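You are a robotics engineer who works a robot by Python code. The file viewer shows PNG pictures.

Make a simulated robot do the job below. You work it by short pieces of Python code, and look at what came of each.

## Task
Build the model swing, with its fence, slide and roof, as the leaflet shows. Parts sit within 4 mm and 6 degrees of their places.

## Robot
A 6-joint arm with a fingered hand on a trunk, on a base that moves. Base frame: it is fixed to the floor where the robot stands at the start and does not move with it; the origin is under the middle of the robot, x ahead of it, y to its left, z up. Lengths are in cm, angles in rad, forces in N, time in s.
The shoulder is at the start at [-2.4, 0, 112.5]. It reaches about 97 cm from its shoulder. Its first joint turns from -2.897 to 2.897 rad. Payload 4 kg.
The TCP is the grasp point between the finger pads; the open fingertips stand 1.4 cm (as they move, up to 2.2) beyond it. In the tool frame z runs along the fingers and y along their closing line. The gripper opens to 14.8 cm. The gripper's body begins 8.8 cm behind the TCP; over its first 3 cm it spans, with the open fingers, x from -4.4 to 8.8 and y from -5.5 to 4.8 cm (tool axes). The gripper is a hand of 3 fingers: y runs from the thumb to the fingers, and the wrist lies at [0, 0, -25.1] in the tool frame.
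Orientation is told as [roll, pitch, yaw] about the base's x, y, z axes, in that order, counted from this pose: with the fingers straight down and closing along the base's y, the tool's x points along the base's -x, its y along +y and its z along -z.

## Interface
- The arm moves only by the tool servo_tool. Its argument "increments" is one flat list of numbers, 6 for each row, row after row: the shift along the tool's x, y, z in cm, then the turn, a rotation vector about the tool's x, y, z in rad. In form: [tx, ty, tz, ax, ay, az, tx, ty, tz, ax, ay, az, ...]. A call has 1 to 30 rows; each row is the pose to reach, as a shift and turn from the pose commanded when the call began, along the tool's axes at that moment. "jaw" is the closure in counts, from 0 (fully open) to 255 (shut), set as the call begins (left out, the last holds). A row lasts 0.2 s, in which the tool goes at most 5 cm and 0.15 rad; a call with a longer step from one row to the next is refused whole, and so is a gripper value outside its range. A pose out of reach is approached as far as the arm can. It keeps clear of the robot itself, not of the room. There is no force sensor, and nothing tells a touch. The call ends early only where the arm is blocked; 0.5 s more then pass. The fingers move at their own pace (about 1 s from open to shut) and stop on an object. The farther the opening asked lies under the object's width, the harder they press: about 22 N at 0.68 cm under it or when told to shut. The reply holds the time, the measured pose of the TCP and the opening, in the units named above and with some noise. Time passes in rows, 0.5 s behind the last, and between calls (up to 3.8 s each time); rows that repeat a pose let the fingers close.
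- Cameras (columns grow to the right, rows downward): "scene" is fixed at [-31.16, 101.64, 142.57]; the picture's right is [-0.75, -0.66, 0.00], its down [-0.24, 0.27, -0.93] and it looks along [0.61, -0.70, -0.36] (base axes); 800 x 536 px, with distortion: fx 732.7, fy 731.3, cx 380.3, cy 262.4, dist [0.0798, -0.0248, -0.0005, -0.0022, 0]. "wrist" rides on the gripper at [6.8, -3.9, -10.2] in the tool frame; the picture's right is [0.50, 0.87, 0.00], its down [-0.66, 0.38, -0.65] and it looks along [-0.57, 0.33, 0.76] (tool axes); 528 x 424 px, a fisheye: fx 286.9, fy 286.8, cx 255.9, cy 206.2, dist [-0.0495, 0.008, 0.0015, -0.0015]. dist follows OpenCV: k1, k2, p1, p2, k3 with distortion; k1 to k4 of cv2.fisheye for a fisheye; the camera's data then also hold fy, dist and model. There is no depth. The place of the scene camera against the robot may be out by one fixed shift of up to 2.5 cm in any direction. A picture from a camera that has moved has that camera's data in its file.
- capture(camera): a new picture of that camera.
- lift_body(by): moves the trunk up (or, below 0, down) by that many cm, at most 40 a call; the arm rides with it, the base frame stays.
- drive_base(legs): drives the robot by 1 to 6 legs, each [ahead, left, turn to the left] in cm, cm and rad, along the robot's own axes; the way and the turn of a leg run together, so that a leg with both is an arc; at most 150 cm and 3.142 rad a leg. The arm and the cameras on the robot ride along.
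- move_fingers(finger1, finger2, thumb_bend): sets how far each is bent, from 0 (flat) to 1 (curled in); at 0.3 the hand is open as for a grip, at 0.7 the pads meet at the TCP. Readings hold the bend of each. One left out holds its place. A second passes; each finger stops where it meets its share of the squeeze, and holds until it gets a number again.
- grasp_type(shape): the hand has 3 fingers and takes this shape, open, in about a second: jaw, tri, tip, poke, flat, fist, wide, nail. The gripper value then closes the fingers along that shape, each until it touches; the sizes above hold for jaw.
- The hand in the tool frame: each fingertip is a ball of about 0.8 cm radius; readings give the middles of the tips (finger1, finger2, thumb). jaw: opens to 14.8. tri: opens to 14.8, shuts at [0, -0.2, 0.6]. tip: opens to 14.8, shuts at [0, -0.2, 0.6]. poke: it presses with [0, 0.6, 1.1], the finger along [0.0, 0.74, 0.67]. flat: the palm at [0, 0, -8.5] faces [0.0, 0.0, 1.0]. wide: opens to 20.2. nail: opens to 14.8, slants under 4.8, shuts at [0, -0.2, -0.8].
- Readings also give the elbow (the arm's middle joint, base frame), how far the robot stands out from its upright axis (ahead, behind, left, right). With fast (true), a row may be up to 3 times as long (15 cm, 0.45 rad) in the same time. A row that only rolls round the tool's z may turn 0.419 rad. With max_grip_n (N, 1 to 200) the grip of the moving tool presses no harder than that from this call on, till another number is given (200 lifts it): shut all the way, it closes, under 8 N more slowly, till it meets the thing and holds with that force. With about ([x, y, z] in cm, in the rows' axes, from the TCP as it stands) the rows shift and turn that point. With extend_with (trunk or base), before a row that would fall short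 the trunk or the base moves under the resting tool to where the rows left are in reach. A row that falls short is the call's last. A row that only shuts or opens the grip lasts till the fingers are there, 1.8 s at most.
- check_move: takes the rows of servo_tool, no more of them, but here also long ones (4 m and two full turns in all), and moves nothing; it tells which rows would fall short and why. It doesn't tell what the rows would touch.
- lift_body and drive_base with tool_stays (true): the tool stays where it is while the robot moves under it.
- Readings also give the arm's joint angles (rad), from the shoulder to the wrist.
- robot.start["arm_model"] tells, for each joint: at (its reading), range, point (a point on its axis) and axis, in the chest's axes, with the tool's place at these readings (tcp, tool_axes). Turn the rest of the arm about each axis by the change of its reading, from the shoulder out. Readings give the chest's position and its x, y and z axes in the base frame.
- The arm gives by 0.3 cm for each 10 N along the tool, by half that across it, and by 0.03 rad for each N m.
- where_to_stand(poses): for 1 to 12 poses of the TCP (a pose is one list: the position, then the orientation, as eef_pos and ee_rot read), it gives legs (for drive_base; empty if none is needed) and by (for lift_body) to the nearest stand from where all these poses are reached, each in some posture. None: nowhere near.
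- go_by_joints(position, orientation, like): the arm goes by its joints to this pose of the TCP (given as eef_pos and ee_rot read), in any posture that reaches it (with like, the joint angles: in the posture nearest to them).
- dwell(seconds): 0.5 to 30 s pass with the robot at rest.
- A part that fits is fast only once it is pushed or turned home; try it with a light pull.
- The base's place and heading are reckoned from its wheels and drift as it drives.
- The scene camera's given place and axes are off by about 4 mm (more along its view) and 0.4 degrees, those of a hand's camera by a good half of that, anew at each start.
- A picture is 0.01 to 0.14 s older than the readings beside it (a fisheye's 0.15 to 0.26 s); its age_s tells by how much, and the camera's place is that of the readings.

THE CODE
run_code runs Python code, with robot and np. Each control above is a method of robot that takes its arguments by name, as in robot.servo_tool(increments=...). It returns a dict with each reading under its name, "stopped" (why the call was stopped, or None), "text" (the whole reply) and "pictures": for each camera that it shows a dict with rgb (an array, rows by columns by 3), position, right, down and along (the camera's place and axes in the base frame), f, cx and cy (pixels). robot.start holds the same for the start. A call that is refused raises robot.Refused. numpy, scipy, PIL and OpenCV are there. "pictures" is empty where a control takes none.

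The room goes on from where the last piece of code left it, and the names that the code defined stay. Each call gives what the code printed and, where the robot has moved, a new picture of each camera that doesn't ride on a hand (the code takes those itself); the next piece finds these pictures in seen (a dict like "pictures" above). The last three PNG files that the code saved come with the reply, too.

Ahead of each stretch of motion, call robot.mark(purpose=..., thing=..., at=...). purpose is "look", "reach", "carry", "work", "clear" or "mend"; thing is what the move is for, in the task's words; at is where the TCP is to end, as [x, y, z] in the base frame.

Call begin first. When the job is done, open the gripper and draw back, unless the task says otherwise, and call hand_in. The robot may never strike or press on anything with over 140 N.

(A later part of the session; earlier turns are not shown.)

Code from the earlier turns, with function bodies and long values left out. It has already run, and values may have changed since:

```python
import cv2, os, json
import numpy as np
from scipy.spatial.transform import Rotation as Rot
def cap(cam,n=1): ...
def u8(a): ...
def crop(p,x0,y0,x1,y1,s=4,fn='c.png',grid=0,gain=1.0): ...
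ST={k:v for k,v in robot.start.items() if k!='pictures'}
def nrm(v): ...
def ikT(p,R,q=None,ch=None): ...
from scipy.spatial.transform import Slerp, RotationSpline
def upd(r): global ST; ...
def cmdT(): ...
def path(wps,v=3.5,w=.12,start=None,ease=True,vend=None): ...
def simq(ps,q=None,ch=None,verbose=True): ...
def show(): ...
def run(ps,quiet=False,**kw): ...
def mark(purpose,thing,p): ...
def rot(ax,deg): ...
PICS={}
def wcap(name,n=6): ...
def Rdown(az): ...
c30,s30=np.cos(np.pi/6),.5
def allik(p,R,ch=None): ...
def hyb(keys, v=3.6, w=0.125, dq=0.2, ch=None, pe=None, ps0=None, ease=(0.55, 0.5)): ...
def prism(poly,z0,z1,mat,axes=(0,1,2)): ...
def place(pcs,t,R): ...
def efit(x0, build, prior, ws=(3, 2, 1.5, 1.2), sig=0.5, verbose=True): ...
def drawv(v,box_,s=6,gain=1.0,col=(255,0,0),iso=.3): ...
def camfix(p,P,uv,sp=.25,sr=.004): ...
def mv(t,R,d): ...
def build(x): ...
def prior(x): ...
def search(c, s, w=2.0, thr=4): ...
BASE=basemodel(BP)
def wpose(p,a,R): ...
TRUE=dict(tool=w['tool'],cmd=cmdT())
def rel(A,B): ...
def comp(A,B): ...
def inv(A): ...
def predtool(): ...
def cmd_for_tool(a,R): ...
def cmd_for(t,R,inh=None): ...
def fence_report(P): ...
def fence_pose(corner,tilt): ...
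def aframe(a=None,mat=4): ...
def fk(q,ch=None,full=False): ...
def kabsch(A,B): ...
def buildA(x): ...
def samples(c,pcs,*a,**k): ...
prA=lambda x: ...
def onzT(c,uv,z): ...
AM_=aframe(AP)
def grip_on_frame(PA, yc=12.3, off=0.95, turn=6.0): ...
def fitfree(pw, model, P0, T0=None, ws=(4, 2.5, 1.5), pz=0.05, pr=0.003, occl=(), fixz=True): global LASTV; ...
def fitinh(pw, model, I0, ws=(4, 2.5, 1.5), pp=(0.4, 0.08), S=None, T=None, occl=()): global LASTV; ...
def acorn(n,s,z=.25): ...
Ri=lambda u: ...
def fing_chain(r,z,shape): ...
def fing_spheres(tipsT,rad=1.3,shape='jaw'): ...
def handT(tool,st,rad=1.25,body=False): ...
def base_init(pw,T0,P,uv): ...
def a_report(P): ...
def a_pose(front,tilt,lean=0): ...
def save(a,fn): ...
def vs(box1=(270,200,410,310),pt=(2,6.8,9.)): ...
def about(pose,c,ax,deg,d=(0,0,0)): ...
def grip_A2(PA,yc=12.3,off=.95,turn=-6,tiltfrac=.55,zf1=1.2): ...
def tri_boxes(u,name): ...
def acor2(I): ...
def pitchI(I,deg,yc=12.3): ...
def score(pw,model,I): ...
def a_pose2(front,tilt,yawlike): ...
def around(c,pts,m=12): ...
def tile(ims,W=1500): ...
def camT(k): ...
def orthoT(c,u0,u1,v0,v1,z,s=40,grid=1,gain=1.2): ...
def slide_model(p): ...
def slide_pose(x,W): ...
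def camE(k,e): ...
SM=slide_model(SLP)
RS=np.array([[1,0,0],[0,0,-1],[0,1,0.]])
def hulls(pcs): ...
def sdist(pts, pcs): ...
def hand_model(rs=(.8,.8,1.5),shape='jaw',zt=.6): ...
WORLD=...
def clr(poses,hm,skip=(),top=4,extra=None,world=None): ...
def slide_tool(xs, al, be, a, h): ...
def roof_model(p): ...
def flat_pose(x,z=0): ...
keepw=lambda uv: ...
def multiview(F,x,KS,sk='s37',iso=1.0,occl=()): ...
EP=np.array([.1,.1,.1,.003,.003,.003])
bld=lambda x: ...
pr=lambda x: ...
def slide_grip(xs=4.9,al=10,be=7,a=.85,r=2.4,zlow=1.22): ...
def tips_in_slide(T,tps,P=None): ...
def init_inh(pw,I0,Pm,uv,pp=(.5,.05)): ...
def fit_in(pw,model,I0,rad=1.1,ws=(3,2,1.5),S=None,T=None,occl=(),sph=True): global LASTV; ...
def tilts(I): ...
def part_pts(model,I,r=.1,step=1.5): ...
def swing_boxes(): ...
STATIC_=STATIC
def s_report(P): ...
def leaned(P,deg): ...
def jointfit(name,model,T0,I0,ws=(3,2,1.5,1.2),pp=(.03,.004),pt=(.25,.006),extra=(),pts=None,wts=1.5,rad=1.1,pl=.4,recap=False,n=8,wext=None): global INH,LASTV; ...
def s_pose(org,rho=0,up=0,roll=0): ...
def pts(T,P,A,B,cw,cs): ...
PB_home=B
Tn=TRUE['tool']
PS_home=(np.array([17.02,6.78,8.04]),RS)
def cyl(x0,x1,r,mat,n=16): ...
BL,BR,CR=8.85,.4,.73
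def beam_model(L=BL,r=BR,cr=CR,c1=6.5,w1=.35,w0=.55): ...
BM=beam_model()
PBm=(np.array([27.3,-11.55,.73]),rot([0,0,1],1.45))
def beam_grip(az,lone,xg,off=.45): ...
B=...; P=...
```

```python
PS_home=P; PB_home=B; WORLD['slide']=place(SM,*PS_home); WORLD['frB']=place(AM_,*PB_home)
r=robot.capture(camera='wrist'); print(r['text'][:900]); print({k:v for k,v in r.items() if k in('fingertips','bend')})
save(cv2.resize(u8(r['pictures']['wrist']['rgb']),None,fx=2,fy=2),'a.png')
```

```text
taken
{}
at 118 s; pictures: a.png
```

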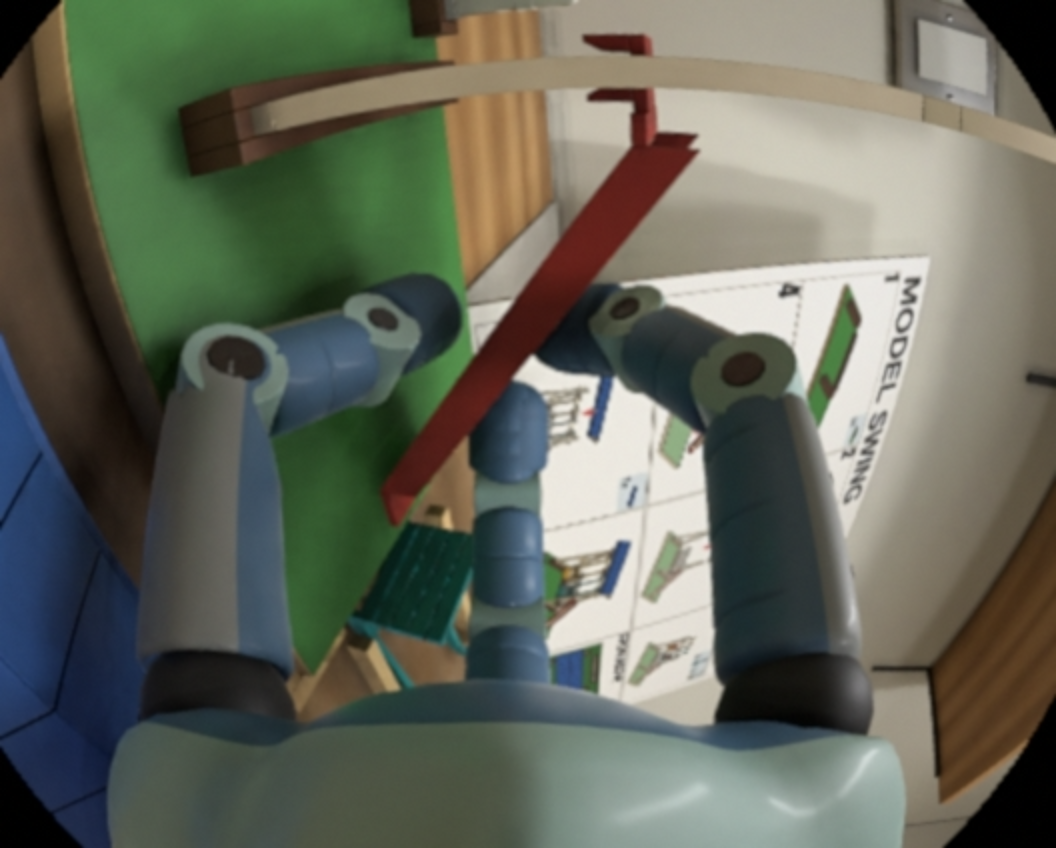

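```python
upd(robot.move_fingers(finger1=.56,finger2=.56)); show()
Tn=TRUE['tool']; tips_in_slide(Tn,ST['fingertips'],PS_home)
rs=[np.hypot(*t[:2]) for t in ST['fingertips']]; print(rs)
GB=beam_grip(30,(0,-1),0,.3); pre=(GB[0]+[0,0,5.5],GB[1]); qe,_=ikT(*pre,q=[-.5,.6,0,1.85,-.1,.6,.4]); print(qe)
cc=cmdT(); qn=np.array(ST['joint angles']); wa=qn[4:]; wb=qe[4:]; off=Tn[0]-cc[0]
p1=path([(cc[0]+[0.05,-1.6,.2],cc[1]),(cc[0]+[.3,-3.0,1.5],cc[1])],v=.9,ease=False)
keys=[(p1[-1][0],wa),(np.array([24.5,-1,10]),wa*.8+wb*.2),(np.array([26.3,-8,10]),wa*.3+wb*.7),(pre[0],wb)]
ps,Q=hyb(keys,pe=pre,ps0=p1[-1],w=.13,v=3.2); print(len(p1),len(ps)); simq(p1+ps)
print(clr([(p+off,R) for p,R in p1+ps],hand_model(rs),top=5)); print(clr(pre,hand_model((8.2,8.2,8.2)),top=3))
```

```text
t 119.6 T [23.562  6.013  5.58 ] err [ 0.045 -0.081  0.095] [ 0.001  0.004 -0.003] w 3.22 q [-0.527, 0.822, 0.0, 2.016, 0.241, -1.105, 0.529] 
 tips [[2.95, 1.59, 0.65], [-2.86, 1.69, 0.6], [-0.01, -2.01, 0.55]] bend [0.57, 0.56, 0.63] base [0.26, -0.08, -0.002] chest [-5.42, 0.03, 112.9]
x 4.99 a 2.13 h 0.72
x 9.78 a 2.45 h 1.13
x 5.37 a -1.17 h 2.10
[np.float64(3.351208737157386), np.float64(3.3220024081869655), np.float64(2.0100248754679626)]
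[-0.491  0.477  0.     1.879 -0.1    0.671  0.34 ]
4 12
n 16 maxerr 0.00 maxstep [0.017 0.135 0.    0.07  0.038 0.195 0.022] end [-0.491  0.477  0.     1.879 -0.1    0.671  0.34 ] min|j6| 0.05
[(0.32, 'slide', 'th.2', 0), (0.43, 'base', 'th.0', 0), (0.84, 'roof', 'th.0', 1), (1.55, 'mat', 'th.0', 0), (1.8, 'teal', 'f2.1', 0)]
[(2.6, 'roof', 'f2.2', 0), (4.36, 'mat', 'f1.2', 0), (4.7, 'beam', 'f2.2', 0)]
at 120 s; pictures: scene
```

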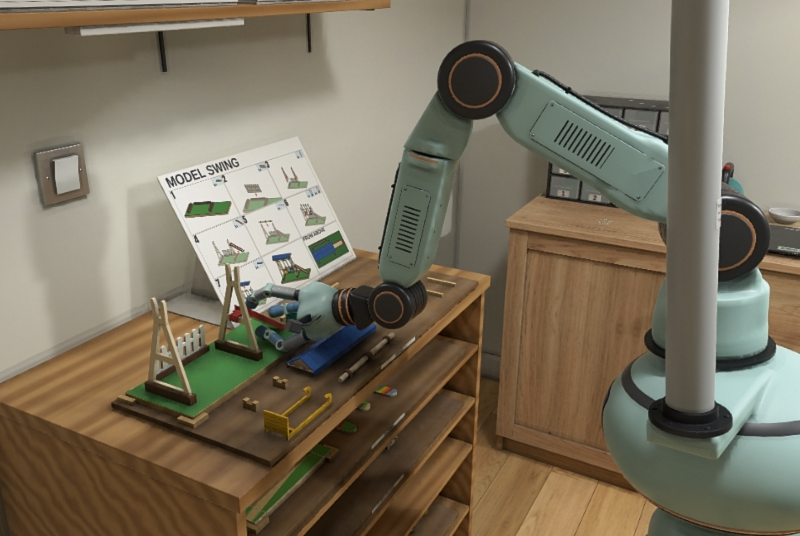

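```python
run(p1,quiet=True)
mark('reach','beam',GB[0]); run(ps)
upd(robot.grasp_type(shape='nail')); show()
pw=wcap('w58',8); PICS['s58']=cap('scene',8)
T0=(cmdT()[0]+[0,.2,-.2],cmdT()[1])
save(drawv(dict(cam=wpose(pw,*T0),pcs=BASE+WORLD['roof']+WORLD['beam']+WORLD['slide']+WORLD['frB'],sph=handT(T0,pw['st'],1.2)),(0,0,528,424),2,col=(0,255,255)),'a.png')
```

```text
t 123.6 T [ 27.282 -11.265   5.78 ] err [-0.011 -0.015 -0.08 ] [-0.     0.003 -0.   ] w 3.23 q [-0.49, 0.478, 0.0, 1.878, -0.094, 0.668, 0.335] 
 tips [[2.95, 1.59, 0.65], [-2.86, 1.69, 0.6], [-0.01, -2.01, 0.55]] bend [0.56, 0.56, 0.63] base [0.26, -0.08, -0.002] chest [-5.42, 0.03, 112.9]
t 124.5 T [ 27.288 -11.236   5.78 ] err [-0.005  0.014 -0.08 ] [ 0.001  0.006 -0.002] w 14.11 q [-0.489, 0.478, 0.0, 1.88, -0.094, 0.667, 0.335] 
 tips [[6.93, 4.01, 0.72], [-6.9, 3.96, 0.67], [-0.01, -8.09, 0.65]] bend [0.31, 0.31, 0.32] base [0.26, -0.08, -0.002] chest [-5.42, 0.03, 112.9]
at 125 s; pictures: scene, a.png
```

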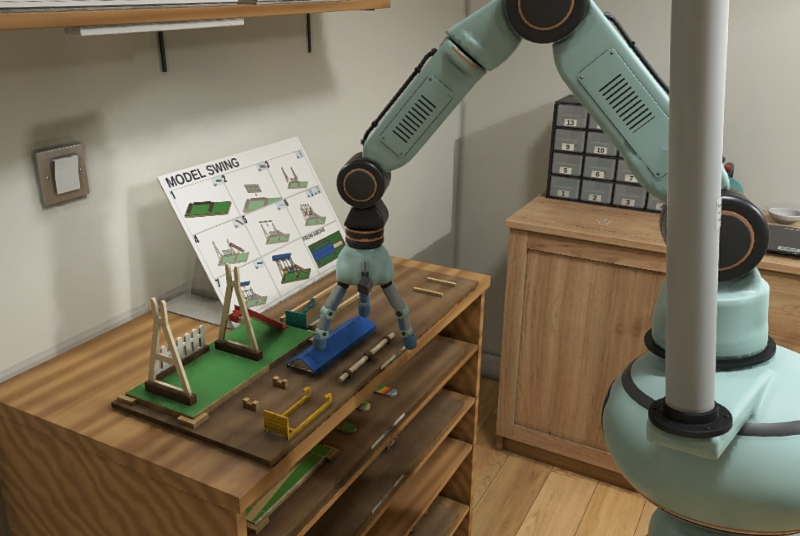

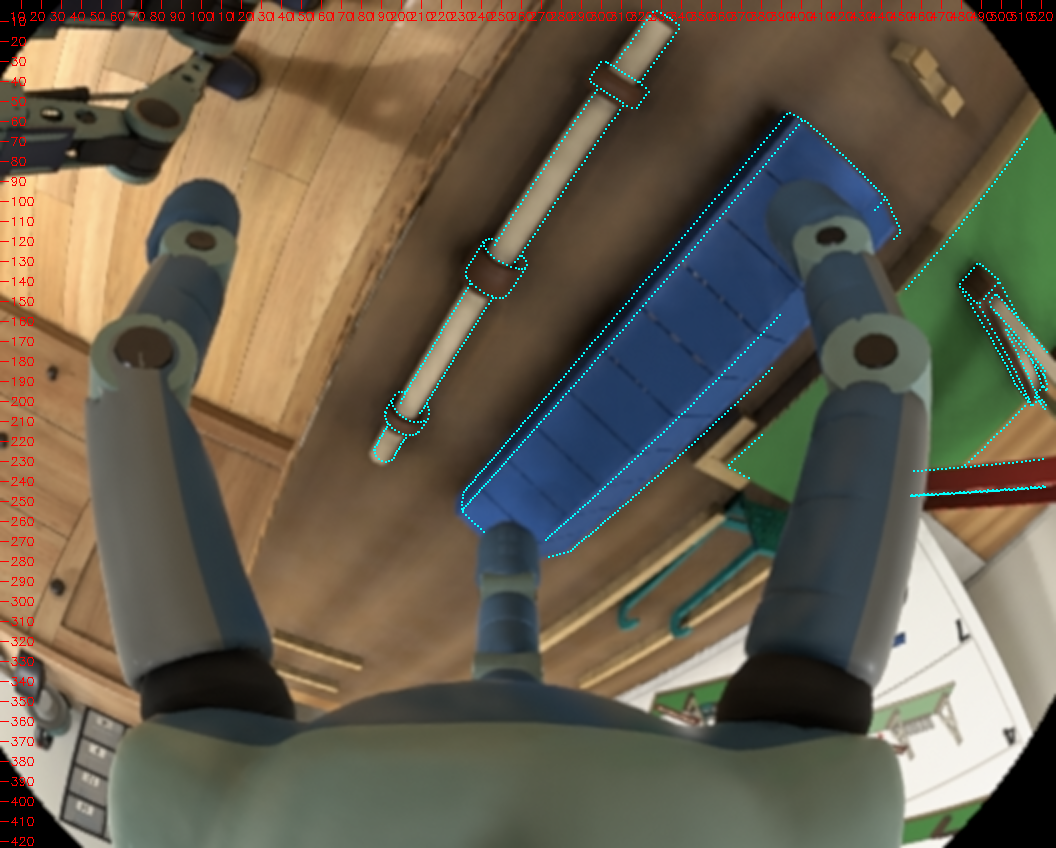

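```python
TG=fitfree(pw,BASE+WORLD['roof']+WORLD['beam']+WORLD['frB'],(np.zeros(3),np.eye(3)),T0,ws=(4,2.5,1.5)); print(TG[0]-cmdT()[0])
KS=['w0','w1','w21','w25','w28']
BP0=np.array([8.85,.4,.73,6.5,.35,.55])
def bldb(x):
    F=place(beam_model(*x[3:9]),*flat_pose(x,x[5]))
    V=multiview(F+WORLD['roof'],x[15:],KS,'s58'); T=mv(*TG,x[9:15])
    return V+[dict(cam=wpose(pw,*T),pcs=F+WORLD['roof']+BASE,sph=handT(T,pw['st'],1.3),iso=1.2,keep=keepw)]
prb=lambda x:np.r_[(x[3:9]-BP0)/.1,(x[9:].reshape(-1,6)/EP).ravel()]
XB,sd=efit(np.r_[27.3,-11.55,1.45,BP0,np.zeros(6+6*len(KS))],bldb,prb,ws=(2.5,1.5,1.2)); print(XB[:15].round(3),sd[:9].round(3))
BM=beam_model(*XB[3:9]); PBm=flat_pose(XB,XB[5]); WORLD['beam']=place(BM,*PBm); TG=mv(*TG,XB[9:15]); TRUE['tool']=TG; TRUE['cmd']=cmdT(); print(TG[0]-cmdT()[0])
save(drawv(bldb(XB)[-1],(170,0,360,240),5,col=(0,255,255)),'a.png')
```

```text
n,rms px [(1462, 0.43)]
hand - cmd [-0.065  0.098  0.187 -0.012  0.005 -0.001] sd [0.013 0.006 0.018 0.001 0.001 0.001]
[-0.065  0.298 -0.013]
n,rms px [(651, 0.3), (954, 0.48), (720, 0.21), (359, 0.23), (434, 0.18), (503, 0.22), (1563, 0.29)]
[ 27.409 -11.433   1.18    8.861   0.405   0.623   6.569   0.362   0.597  -0.027   0.099  -0.2     0.005   0.     -0.001] [0.01  0.006 0.035 0.012 0.002 0.007 0.009 0.006 0.014]
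[-0.093  0.397 -0.212]
at 125 s; pictures: a.png
```

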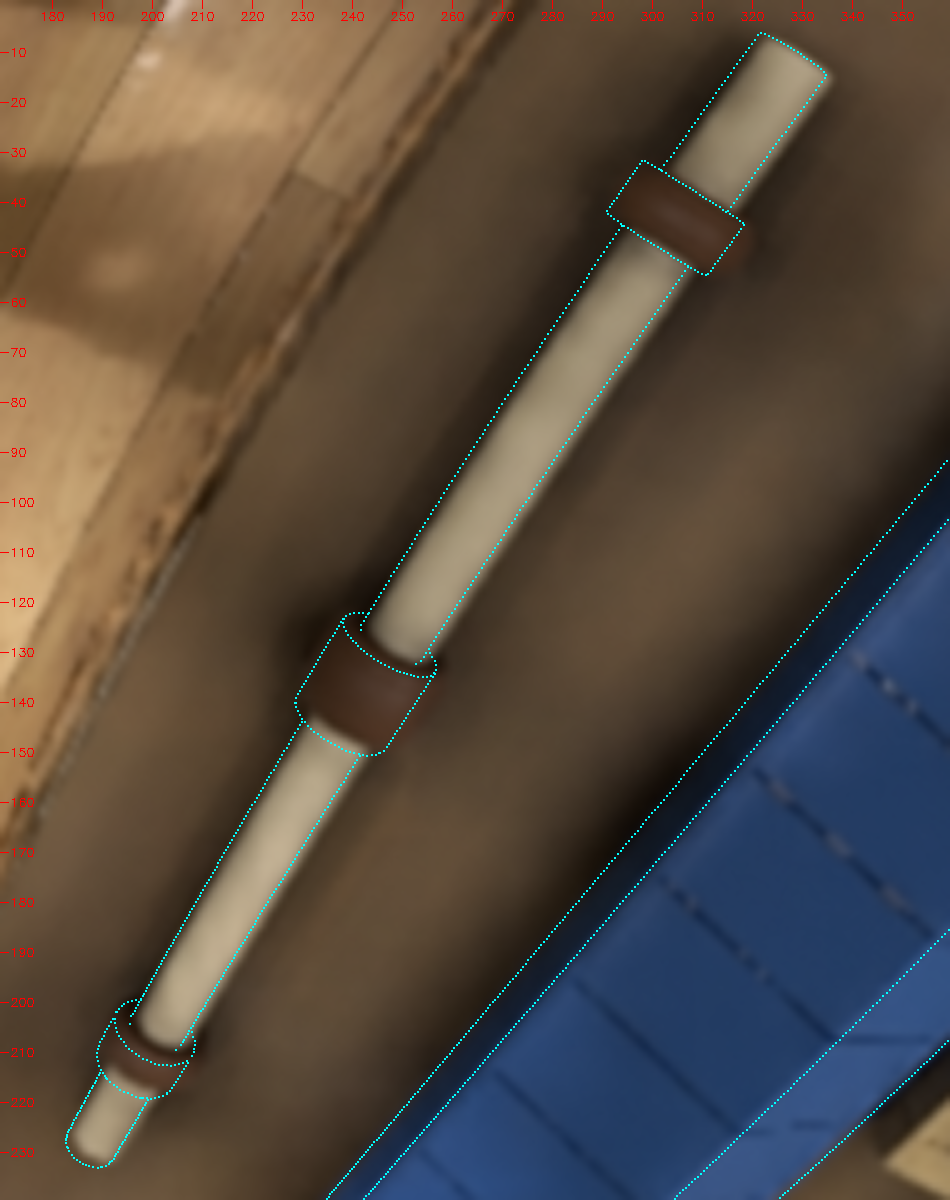

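```python
BM=beam_model(8.86,.405,.68,6.57,.34,.58)
def bldc(x): return [dict(cam=wpose(pw,*TG),pcs=place(BM,*flat_pose(x,.72)),sph=handT(TG,pw['st'],1.3),iso=1.2,keep=keepw)]
xb,sd=efit(XB[:3],bldc,lambda x:(x-XB[:3])/[1,1,3],ws=(2.5,1.5,1.2)); print(xb); PBm=flat_pose(xb,.72); WORLD['beam']=place(BM,*PBm)
Rg=rot([0,0,1],xb[2])@Rdown(30); GB=(PBm[0]+Rg[:,1]*.28+[0,0,.33-.72],Rg); g=cmd_for_tool(*GB); g=(np.r_[g[0][:2],.52],g[1]); print(g[0])
cc=cmdT(); zs=[.03,.12,.27,.46,.66,.83,.94,1.0]
ps=[(cc[0]+(g[0]-cc[0])*[min(1,2*u),min(1,2*u),u],Slerp([0,1],Rot.from_matrix([cc[1],g[1]]))(min(1,2*u)).as_matrix()) for u in zs]
run(ps,jaw=195)
pw=wcap('w59',8); T0=predtool()
IB=fit_in(pw,BM,rel(T0,PBm),ws=(5,3,2,1.5)); print(IB[0],IB[1][:,0])
save(drawv(LASTV[0],(150,0,400,300),3,col=(0,255,255)),'a.png')
```

```text
n,rms px [(403, 0.31)]
[ 27.386 -11.451   1.244]
[ 27.473 -11.569   0.52 ]
t 126.7 T [ 27.414 -11.67    0.55 ] err [-0.059 -0.101  0.03 ] [ 0.     0.001 -0.001] w 4.34 q [-0.487, 0.576, 0.0, 1.904, -0.127, 0.545, 0.368] 
 tips [[2.15, 1.25, -0.8], [-2.25, 1.22, -0.79], [0.04, -3.12, -0.66]] bend [0.65, 0.65, 0.5] base [0.25, -0.08, -0.002] chest [-5.53, 0.01, 113.0]
n,rms px [(590, 0.34)]
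shift [-0.046  0.298  0.151] turn [-2.02  0.16  0.08] sd [0.006 0.005 0.012 0.027 0.002 0.001]
[-0.046  0.018 -0.261] [-1.    -0.001  0.003]
at 127 s; pictures: scene, a.png
```

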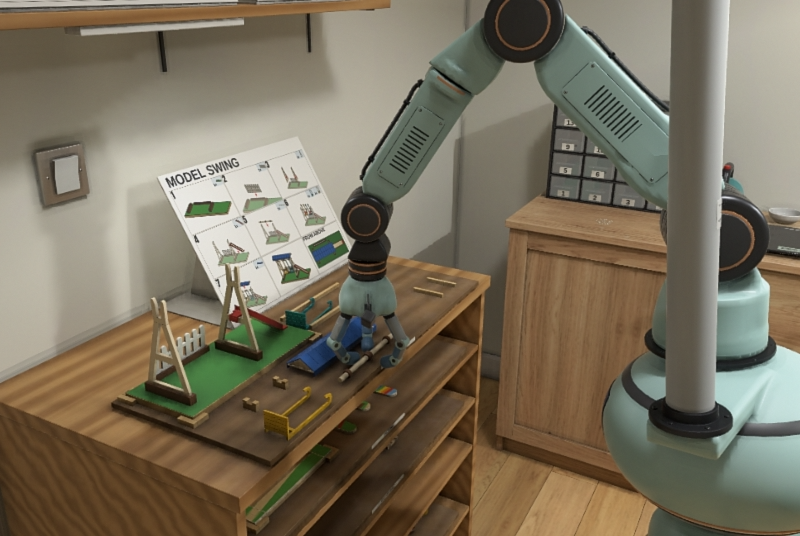

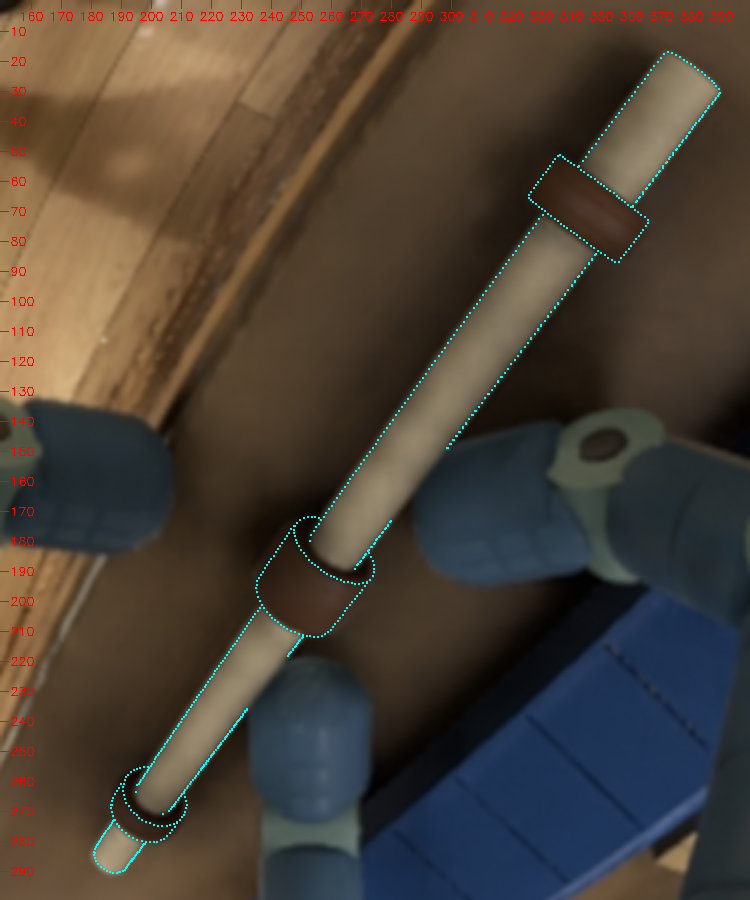

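```python
cc=cmdT(); c2=(cc[0]+[0,.25,.03],cc[1])
run([c2]*3,jaw=255,max_grip_n=6)
pw=wcap('w60',8)
IB=fit_in(pw,BM,(IB[0]+[0,-.3,0],IB[1]),ws=(6,4,3,2,1.5)); print(IB[0],IB[1][:,0])
save(drawv(LASTV[0],(150,0,400,300),3,col=(0,255,255)),'a.png')
```

```text
t 128.0 T [ 27.403 -11.372   0.52 ] err [-0.07  -0.053 -0.03 ] [ 0.     0.002 -0.001] w 2.6 q [-0.485, 0.579, 0.0, 1.894, -0.127, 0.548, 0.365] 
 tips [[0.79, 0.56, -0.74], [-0.76, 0.49, -0.78], [0.01, -3.5, -0.68]] bend [0.73, 0.74, 0.47] base [0.26, -0.08, -0.002] chest [-5.4, 0.02, 113.02]
n,rms px [(226, 0.31)]
shift [ 0.028 -0.114 -0.321] turn [-0.73  1.55 -0.38] sd [0.021 0.021 0.066 0.074 0.012 0.004]
[-0.017 -0.397 -0.582] [-1.     0.005  0.03 ]
at 129 s; pictures: scene, a.png
```

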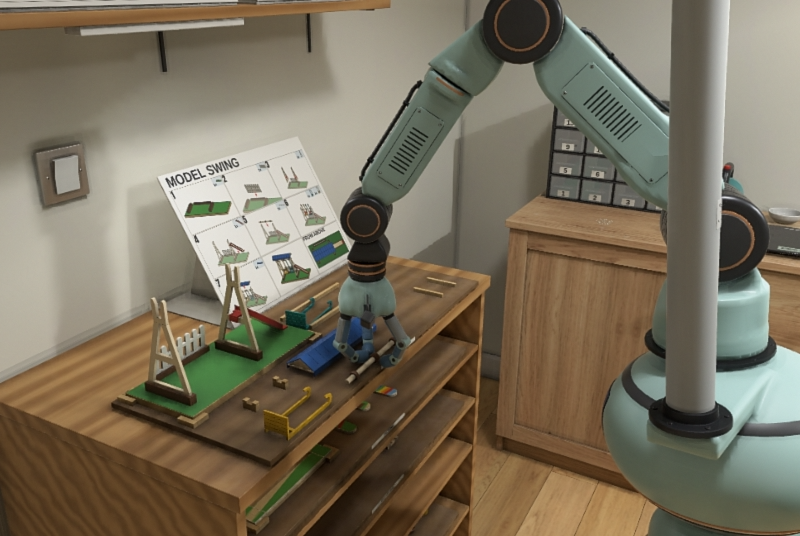

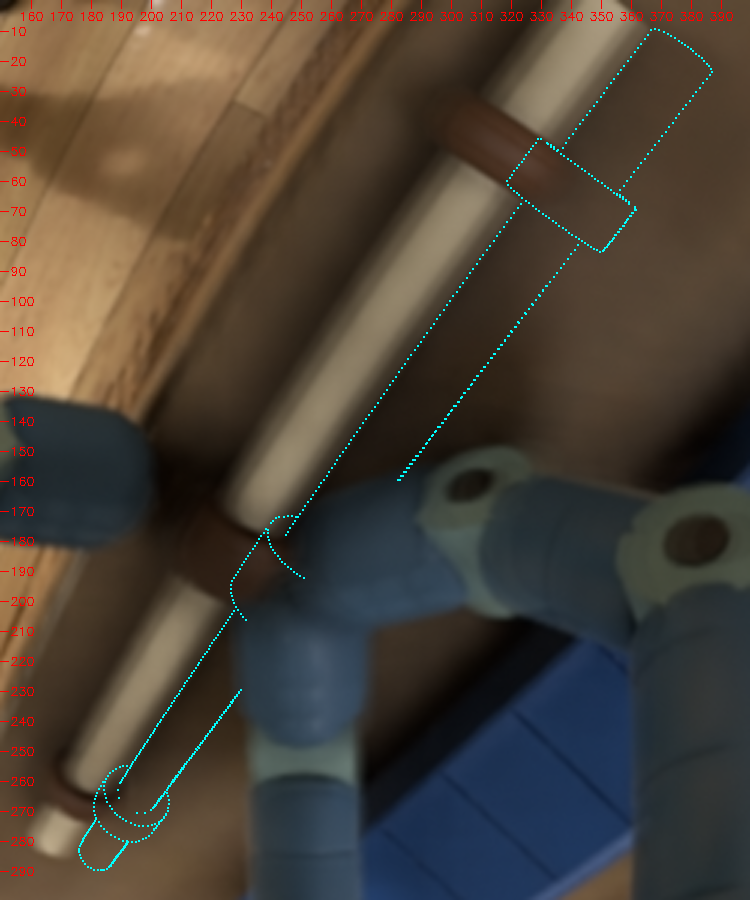

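```python
pw=wcap('w61',4); p2=cap('wrist',4)
print(np.abs(pw['rgb']-p2['rgb']).mean())
IB=fit_in(pw,BM,(np.array([0,-1.6,-.25]),IB[1]@rot([0,1,0],0)),ws=(12,8,5,3,2,1.5)); print(IB[0],IB[1][:,0])
save(drawv(LASTV[0],(60,0,400,300),3,1.3,col=(0,255,255)),'a.png'); save(crop(cap('scene',6),320,310,440,400,8,None,10),'b.png')
```

```text
0.4778779838479131
n,rms px [(509, 0.36)]
shift [-0.01   0.129 -0.108] turn [ 0.89 -1.63  0.49] sd [0.008 0.005 0.017 0.055 0.003 0.001]
[-0.01  -1.471 -0.358] [-1.    -0.003  0.001]
at 134 s; pictures: a.png, b.png
```

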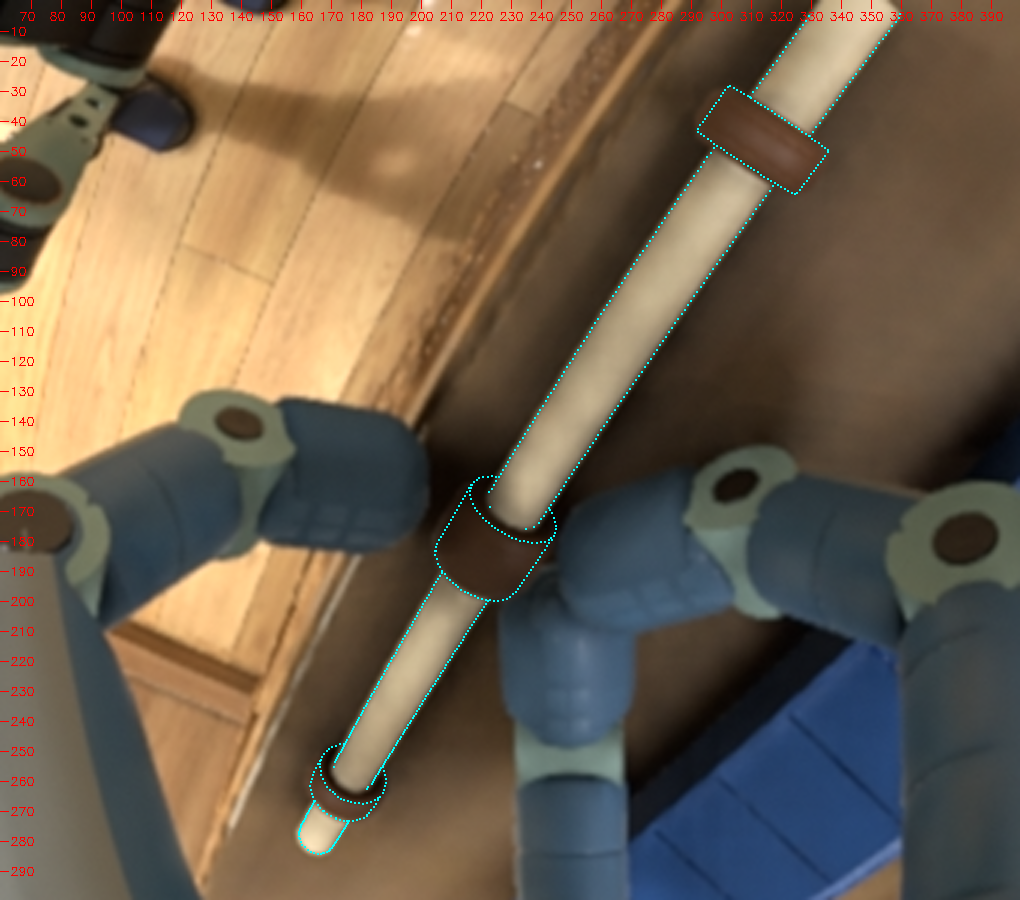

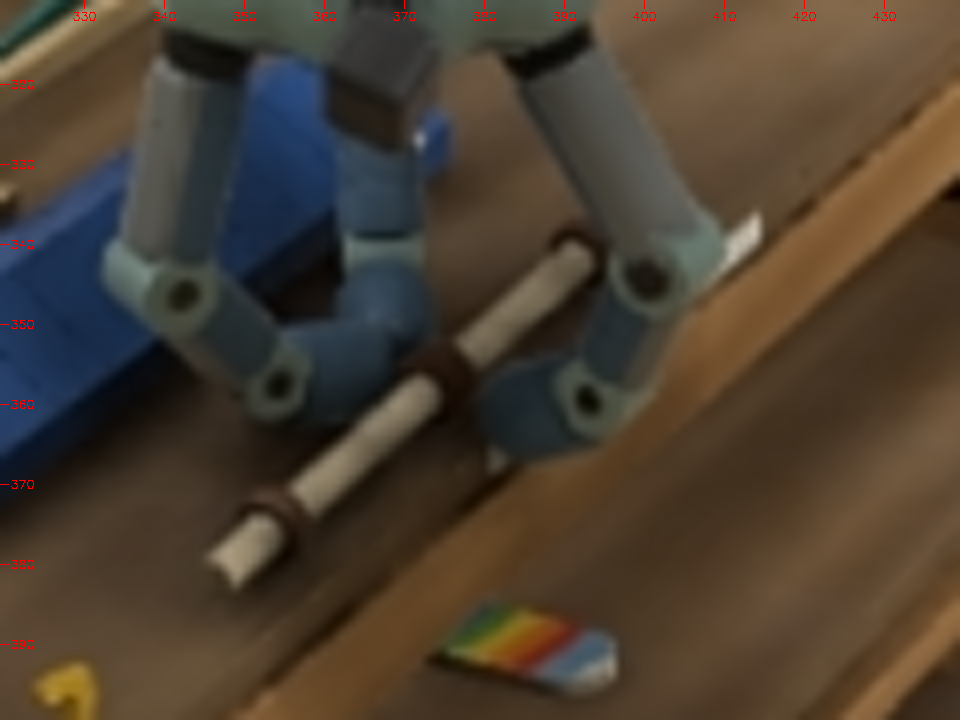

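```python
cc=cmdT(); mark('mend','beam',cc[0]+[0,-1.1,.17])
run([(cc[0]+[0,-.5,.08],cc[1]),(cc[0]+[0,-1.05,.2],cc[1]),(cc[0]+[0,-1.1,.2],cc[1])],jaw=198)
pw=wcap('w62',4)
IB=fit_in(pw,BM,(np.array([0,-.4,-.15]),IB[1]),ws=(12,8,5,3,2,1.5)); print(IB[0],IB[1][:,0])
save(drawv(LASTV[0],(100,0,400,300),3,1.3,col=(0,255,255)),'a.png')
```

```text
t 135.6 T [ 27.221 -12.467   0.84 ] err [-0.252 -0.049  0.09 ] [ 0.     0.002 -0.001] w 3.13 q [-0.496, 0.557, 0.0, 1.934, -0.133, 0.532, 0.382] 
 tips [[2.14, 1.17, -0.75], [-2.12, 1.19, -0.83], [-0.05, -2.48, -0.79]] bend [0.66, 0.66, 0.54] base [0.26, -0.08, -0.002] chest [-5.38, 0.04, 113.02]
n,rms px [(308, 0.79)]
shift [-0.157 -0.124  0.187] turn [1.11 0.66 3.41] sd [0.014 0.011 0.03  0.053 0.005 0.002]
[-0.157 -0.524  0.037] [-0.998 -0.063  0.012]
at 136 s; pictures: scene, a.png
```

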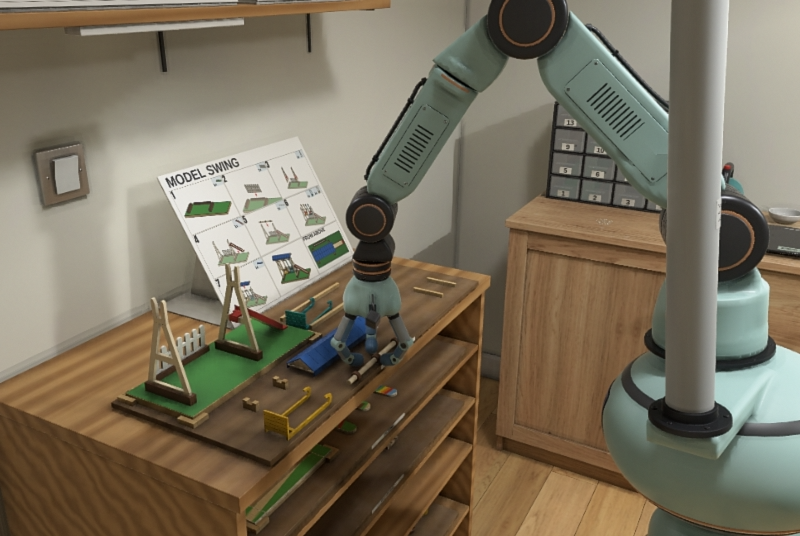

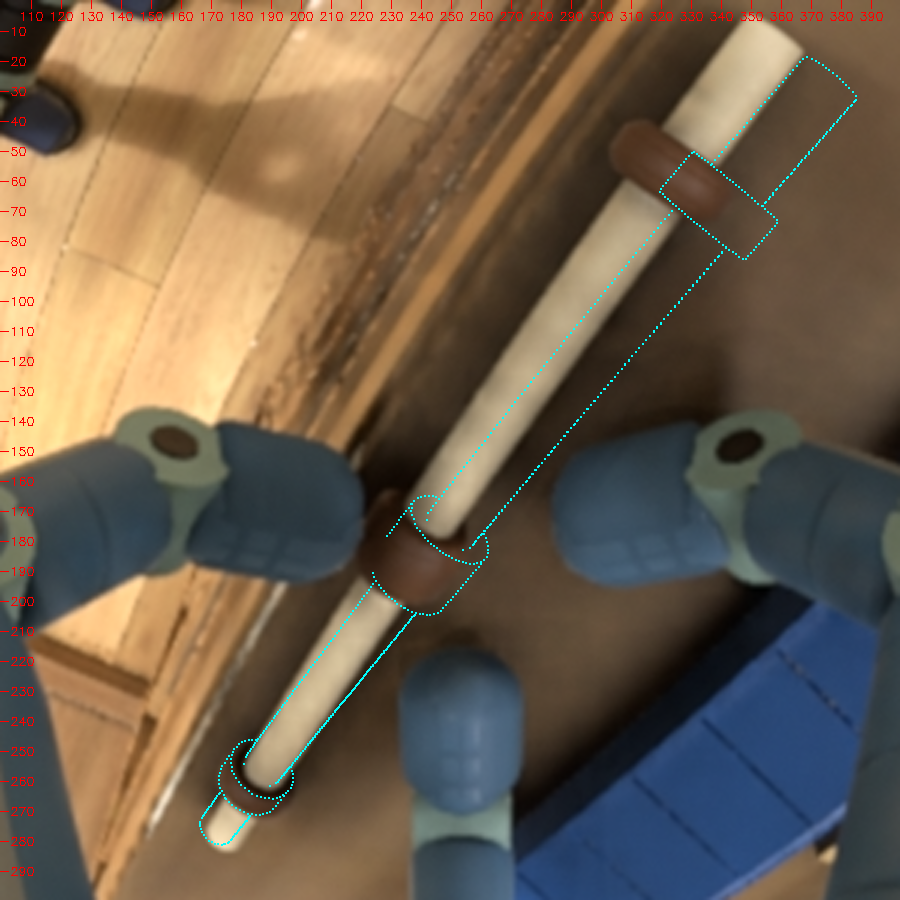

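```python
cc=cmdT(); c2=(cc[0]+[.1,0,-.17],cc[1]); mark('reach','beam',c2[0])
run([c2]*3,jaw=232,max_grip_n=7)
pw=wcap('w63',4)
IB=fit_in(pw,BM,(np.array([0,-.35,-.25]),np.diag([-1,1,-1.])),ws=(9,6,4,3,2,1.5)); print(IB[0],IB[1][:,0])
save(drawv(LASTV[0],(100,0,400,300),3,1.3,col=(0,255,255)),'a.png')
```

```text
t 136.7 T [ 27.507 -12.617   0.72 ] err [-0.066 -0.199  0.14 ] [ 0.     0.004 -0.001] w 1.77 q [-0.492, 0.559, 0.0, 1.937, -0.133, 0.527, 0.379] 
 tips [[1.12, 0.81, -1.1], [-1.07, 0.71, -1.08], [0.02, -1.57, -1.07]] bend [0.73, 0.73, 0.58] base [0.26, -0.08, -0.002] chest [-5.39, 0.03, 113.02]
n,rms px [(535, 0.36)]
shift [-0.055  0.079  0.037] turn [-1.28  0.51  1.28] sd [0.006 0.007 0.018 0.027 0.003 0.001]
[-0.055 -0.271 -0.213] [-1.    -0.022  0.009]
at 137 s; pictures: scene, a.png
```

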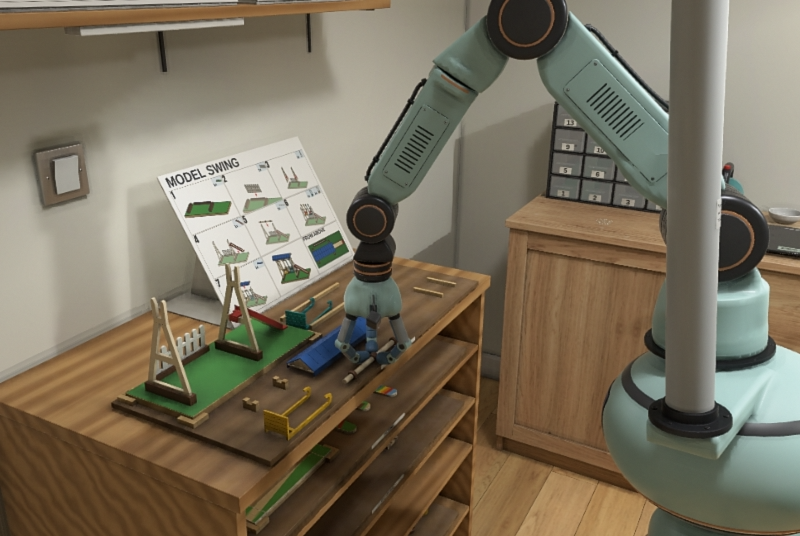

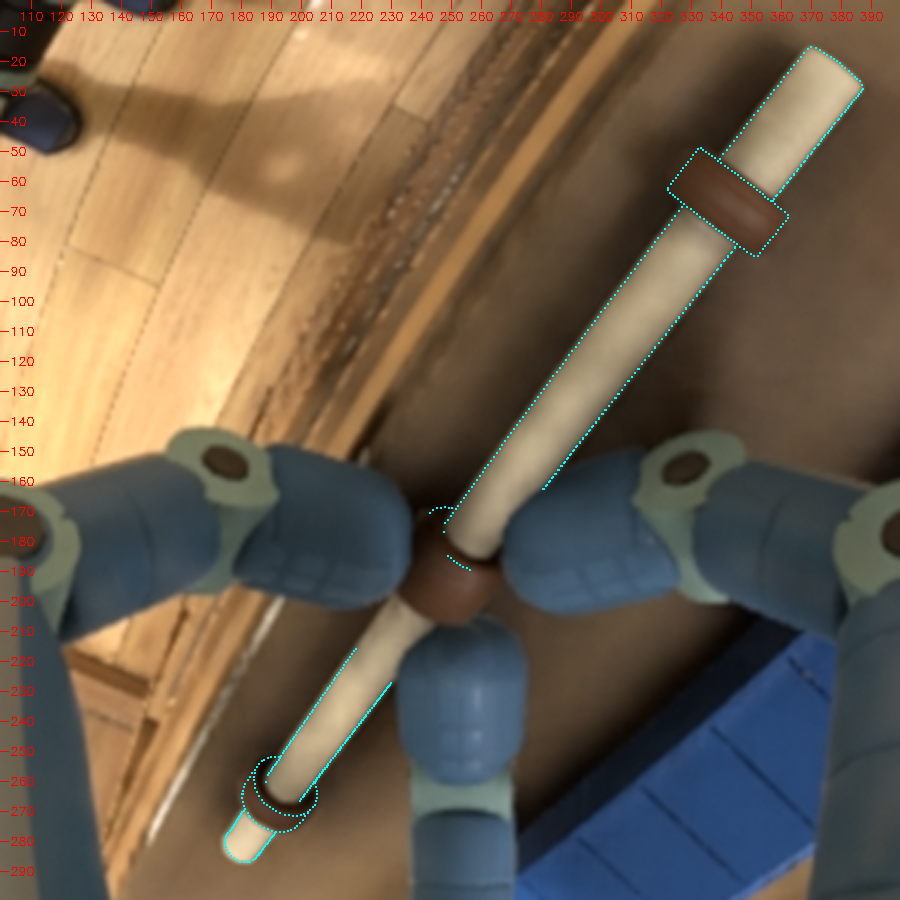

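```python
cc=cmdT(); c2=(cc[0]+[0,0,-.22],cc[1]); mark('mend','beam',c2[0])
run([c2]*2,jaw=214)
pw=wcap('w64',2); I_=fit_in(pw,BM,(np.array([0,-.3,-.35]),np.diag([-1,1,-1.])),ws=(9,6,4,3,2,1.5)); print(I_[0],I_[1][:,0])
run([c2]*2,jaw=236,max_grip_n=5)
pw=wcap('w65',4)
IB=fit_in(pw,BM,(np.array([0,-.35,-.35]),np.diag([-1,1,-1.])),ws=(9,6,4,3,2,1.5)); print(IB[0],IB[1][:,0])
save(drawv(LASTV[0],(100,0,400,300),3,1.3,col=(0,255,255)),'a.png')
```

```text
t 137.5 T [ 27.432 -12.531   0.4  ] err [-0.141 -0.112  0.04 ] [ 0.     0.002 -0.001] w 2.15 q [-0.49, 0.565, 0.0, 1.934, -0.134, 0.522, 0.379] 
 tips [[1.27, 0.92, -0.95], [-1.18, 0.75, -0.95], [0.01, -1.83, -0.9]] bend [0.72, 0.72, 0.56] base [0.26, -0.08, -0.002] chest [-5.37, 0.04, 113.02]
n,rms px [(556, 0.33)]
shift [-0.063  0.014 -0.003] turn [-2.25  0.24  2.56] sd [0.007 0.006 0.015 0.027 0.003 0.001]
[-0.063 -0.286 -0.353] [-0.999 -0.045  0.005]
t 138.3 T [ 27.43  -12.541   0.41 ] err [-0.143 -0.122  0.05 ] [ 0.     0.002 -0.001] w 1.69 q [-0.49, 0.565, 0.0, 1.934, -0.134, 0.522, 0.379] 
 tips [[1.21, 0.78, -1.03], [-1.1, 0.76, -1.04], [-0.02, -1.67, -0.89]] bend [0.72, 0.73, 0.58] base [0.26, -0.08, -0.002] chest [-5.38, 0.03, 113.02]
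n,rms px [(550, 0.34)]
shift [-0.084  0.101 -0.119] turn [-2.26  0.39  1.8 ] sd [0.007 0.007 0.016 0.026 0.003 0.001]
[-0.084 -0.249 -0.469] [-0.999 -0.031  0.008]
at 138 s; pictures: scene, a.png
```

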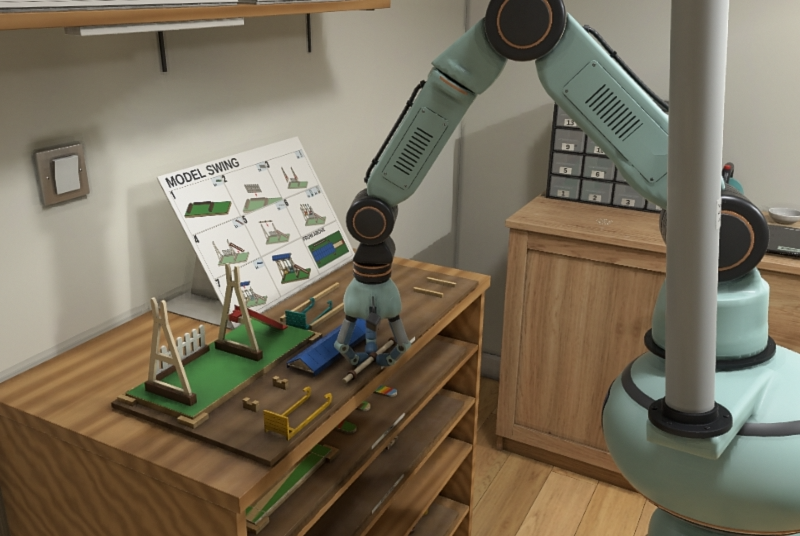

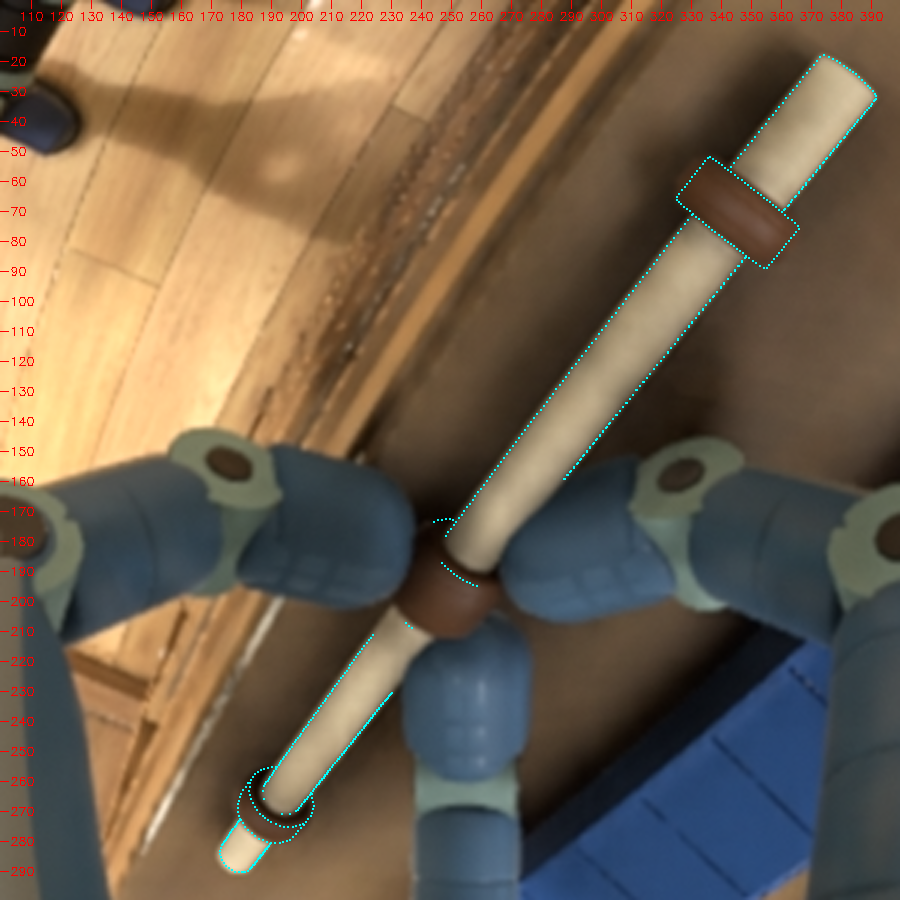

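```python
cc=cmdT(); mark('carry','beam',np.array([9.5,6.9,14.2]))
run([(cc[0]+d,cc[1]) for d in ([0,0,.5],[0,.1,1.3],[0,.5,2.1])])
pw=wcap('w66',6)
IB=fit_in(pw,BM,IB,ws=(9,6,4,3,2,1.5)); print(IB[0],IB[1][:,0])
save(drawv(LASTV[0],(100,0,400,300),3,1.3,col=(0,255,255)),'a.png')
```

```text
t 139.4 T [ 27.381 -12.03    2.59 ] err [-0.192 -0.112  0.13 ] [ 0.     0.004 -0.001] w 1.64 q [-0.49, 0.529, 0.0, 1.92, -0.122, 0.574, 0.365] 
 tips [[1.21, 0.78, -1.03], [-1.1, 0.76, -1.04], [-0.01, -1.59, -0.93]] bend [0.72, 0.73, 0.58] base [0.26, -0.08, -0.002] chest [-5.39, 0.03, 113.02]
n,rms px [(553, 0.38)]
shift [-0.001 -0.007 -0.013] turn [ 0.47  0.11 -0.18] sd [0.006 0.007 0.016 0.027 0.003 0.001]
[-0.085 -0.257 -0.482] [-1.    -0.028  0.009]
at 139 s; pictures: scene, a.png
```

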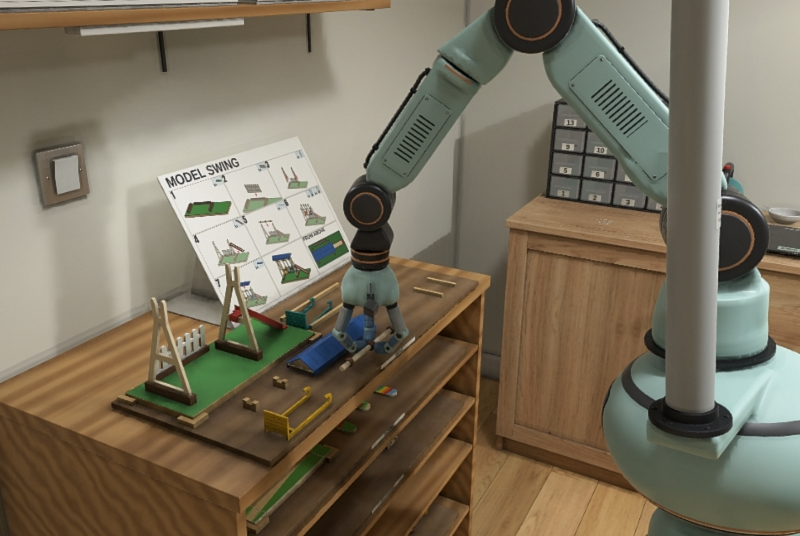

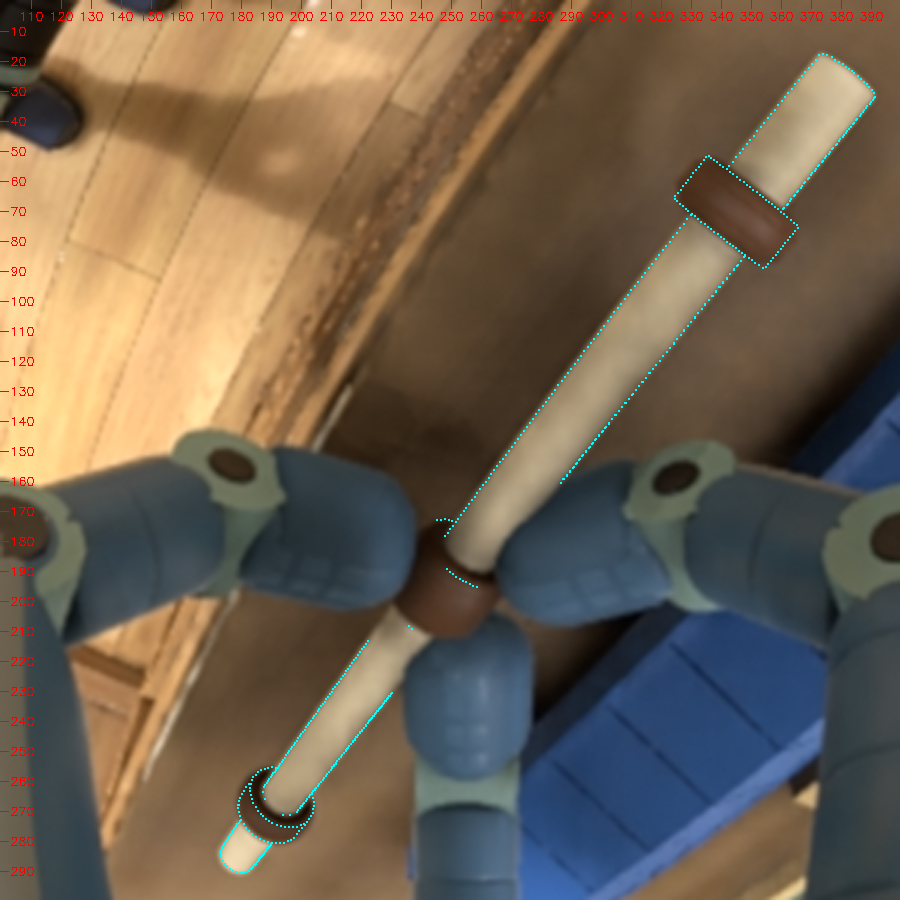

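```python
def canon_beam(I):
    # fix the beam's roll: its z is opposite to the tool's z
    x=I[1][:,0]; z=nrm(np.array([0,0,-1.])+x*x[2]); return I[0],np.c_[x,np.cross(z,x),z]
INH=canon_beam(IB)
def b_pose(c,tilt=22,slope=0,yaw=0): return np.array(c,float),rot([0,0,1],yaw)@rot([0,1,0],-slope)@rot([1,0,0],tilt)
OFFV=np.array([.1,.3,-.2])
TP=comp(b_pose([9.35,6.82,18.3]),inv(INH)); TPc=(TP[0]-OFFV,TP[1]); qe,e=ikT(*TPc,q=[-.72,.78,0,1.1,-.33,.89,.7]); print(qe,e,TPc[0])
cc=cmdT(); qn=np.array(ST['joint angles']); wa=qn[4:]; wb=qe[4:]
keys=[(cc[0],wa),(np.array([25,-10,9]),wa*.8+wb*.2),(np.array([16.5,-3,18]),wa*.35+wb*.65),(np.array([10.5,4.3,19.3]),wa*.05+wb*.95),(TPc[0],wb)]
ps,Q=hyb(keys,pe=TPc,w=.12,v=3.0); print(len(ps)); simq(ps); PPs=part_pts(BM,INH,.05,3)
cl=clr([(p+OFFV,R) for p,R in ps],hand_model((1.4,1.4,1.6),'nail',-.9),skip=('beam',),extra=PPs,top=4); print(cl)
assert cl[0][0]>.6
run(ps)
STATIC=STATIC_[:9]
def b_report(P,A,B):
    x=P[1][:,0]; out=[]
    for F in (A,B):
        f=F[0]+F[1]@[0,13.15,0]; p=P[0]+x*(f[0]-P[0][0])/x[0]; out.append('fork (%.2f %.2f %.2f) dV %.2f dz %.2f'%(*f,p[1]-f[1],p[2]-f[2]))
    print('beam',P[0].round(2),*out,sep=' | ')
T0=(cmdT()[0]+OFFV,cmdT()[1])
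P,A,B=jointfit('67',BM,T0,INH,extra=WORLD['slide'],pp=(.08,.01),wts=2,recap=True,ws=(7,5,3,2,1.5,1.2)); b_report(P,A,B)
save(drawv(LASTV[0],(0,0,528,424),2,col=(0,255,255)),'a.png'); save(drawv(LASTV[1],(135,235,265,345),8,col=(0,255,255)),'c.png')
```

```text
[-0.747  0.726  0.     1.093 -0.364  0.922  0.678] 0.0007799676204303413 [ 9.162  6.936 18.147]
13
n 13 maxerr 0.00 maxstep [0.029 0.075 0.    0.116 0.024 0.035 0.032] end [-0.747  0.726  0.     1.093 -0.364  0.922  0.678] min|j6| 0.57
[(1.03, 'frB', 'part', 12), (1.07, 'frA', 'part', 12), (3.44, 'mat', 'part', 0), (4.07, 'roof', 'f2.1', 0)]
t 142.4 T [ 9.251  6.996 18.29 ] err [0.089 0.06  0.143] [-0.003  0.     0.   ] w 1.59 q [-0.745, 0.73, 0.0, 1.079, -0.358, 0.934, 0.668] 
 tips [[1.15, 0.78, -0.96], [-1.1, 0.63, -1.01], [-0.01, -1.59, -0.93]] bend [0.72, 0.73, 0.59] base [0.26, -0.08, -0.002] chest [-5.37, 0.04, 113.02]
n,rms px [(1327, 0.43), (299, 0.63)]
tool [ 0.025 -0.229  0.256 -0.011  0.002  0.001] slip [-0.04   0.1   -0.121] [-0.   -1.06 -0.79] lean [0.15 0.2 ] scene [-0.14  0.17] off [0.13 0.07 0.06]
beam | [ 9.34  6.7  18.44] | fork (1.75 6.83 14.38) dV -0.04 dz 3.94 | fork (17.04 6.80 14.41) dV -0.20 dz 4.15
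at 142 s; pictures: scene, a.png, c.png
```

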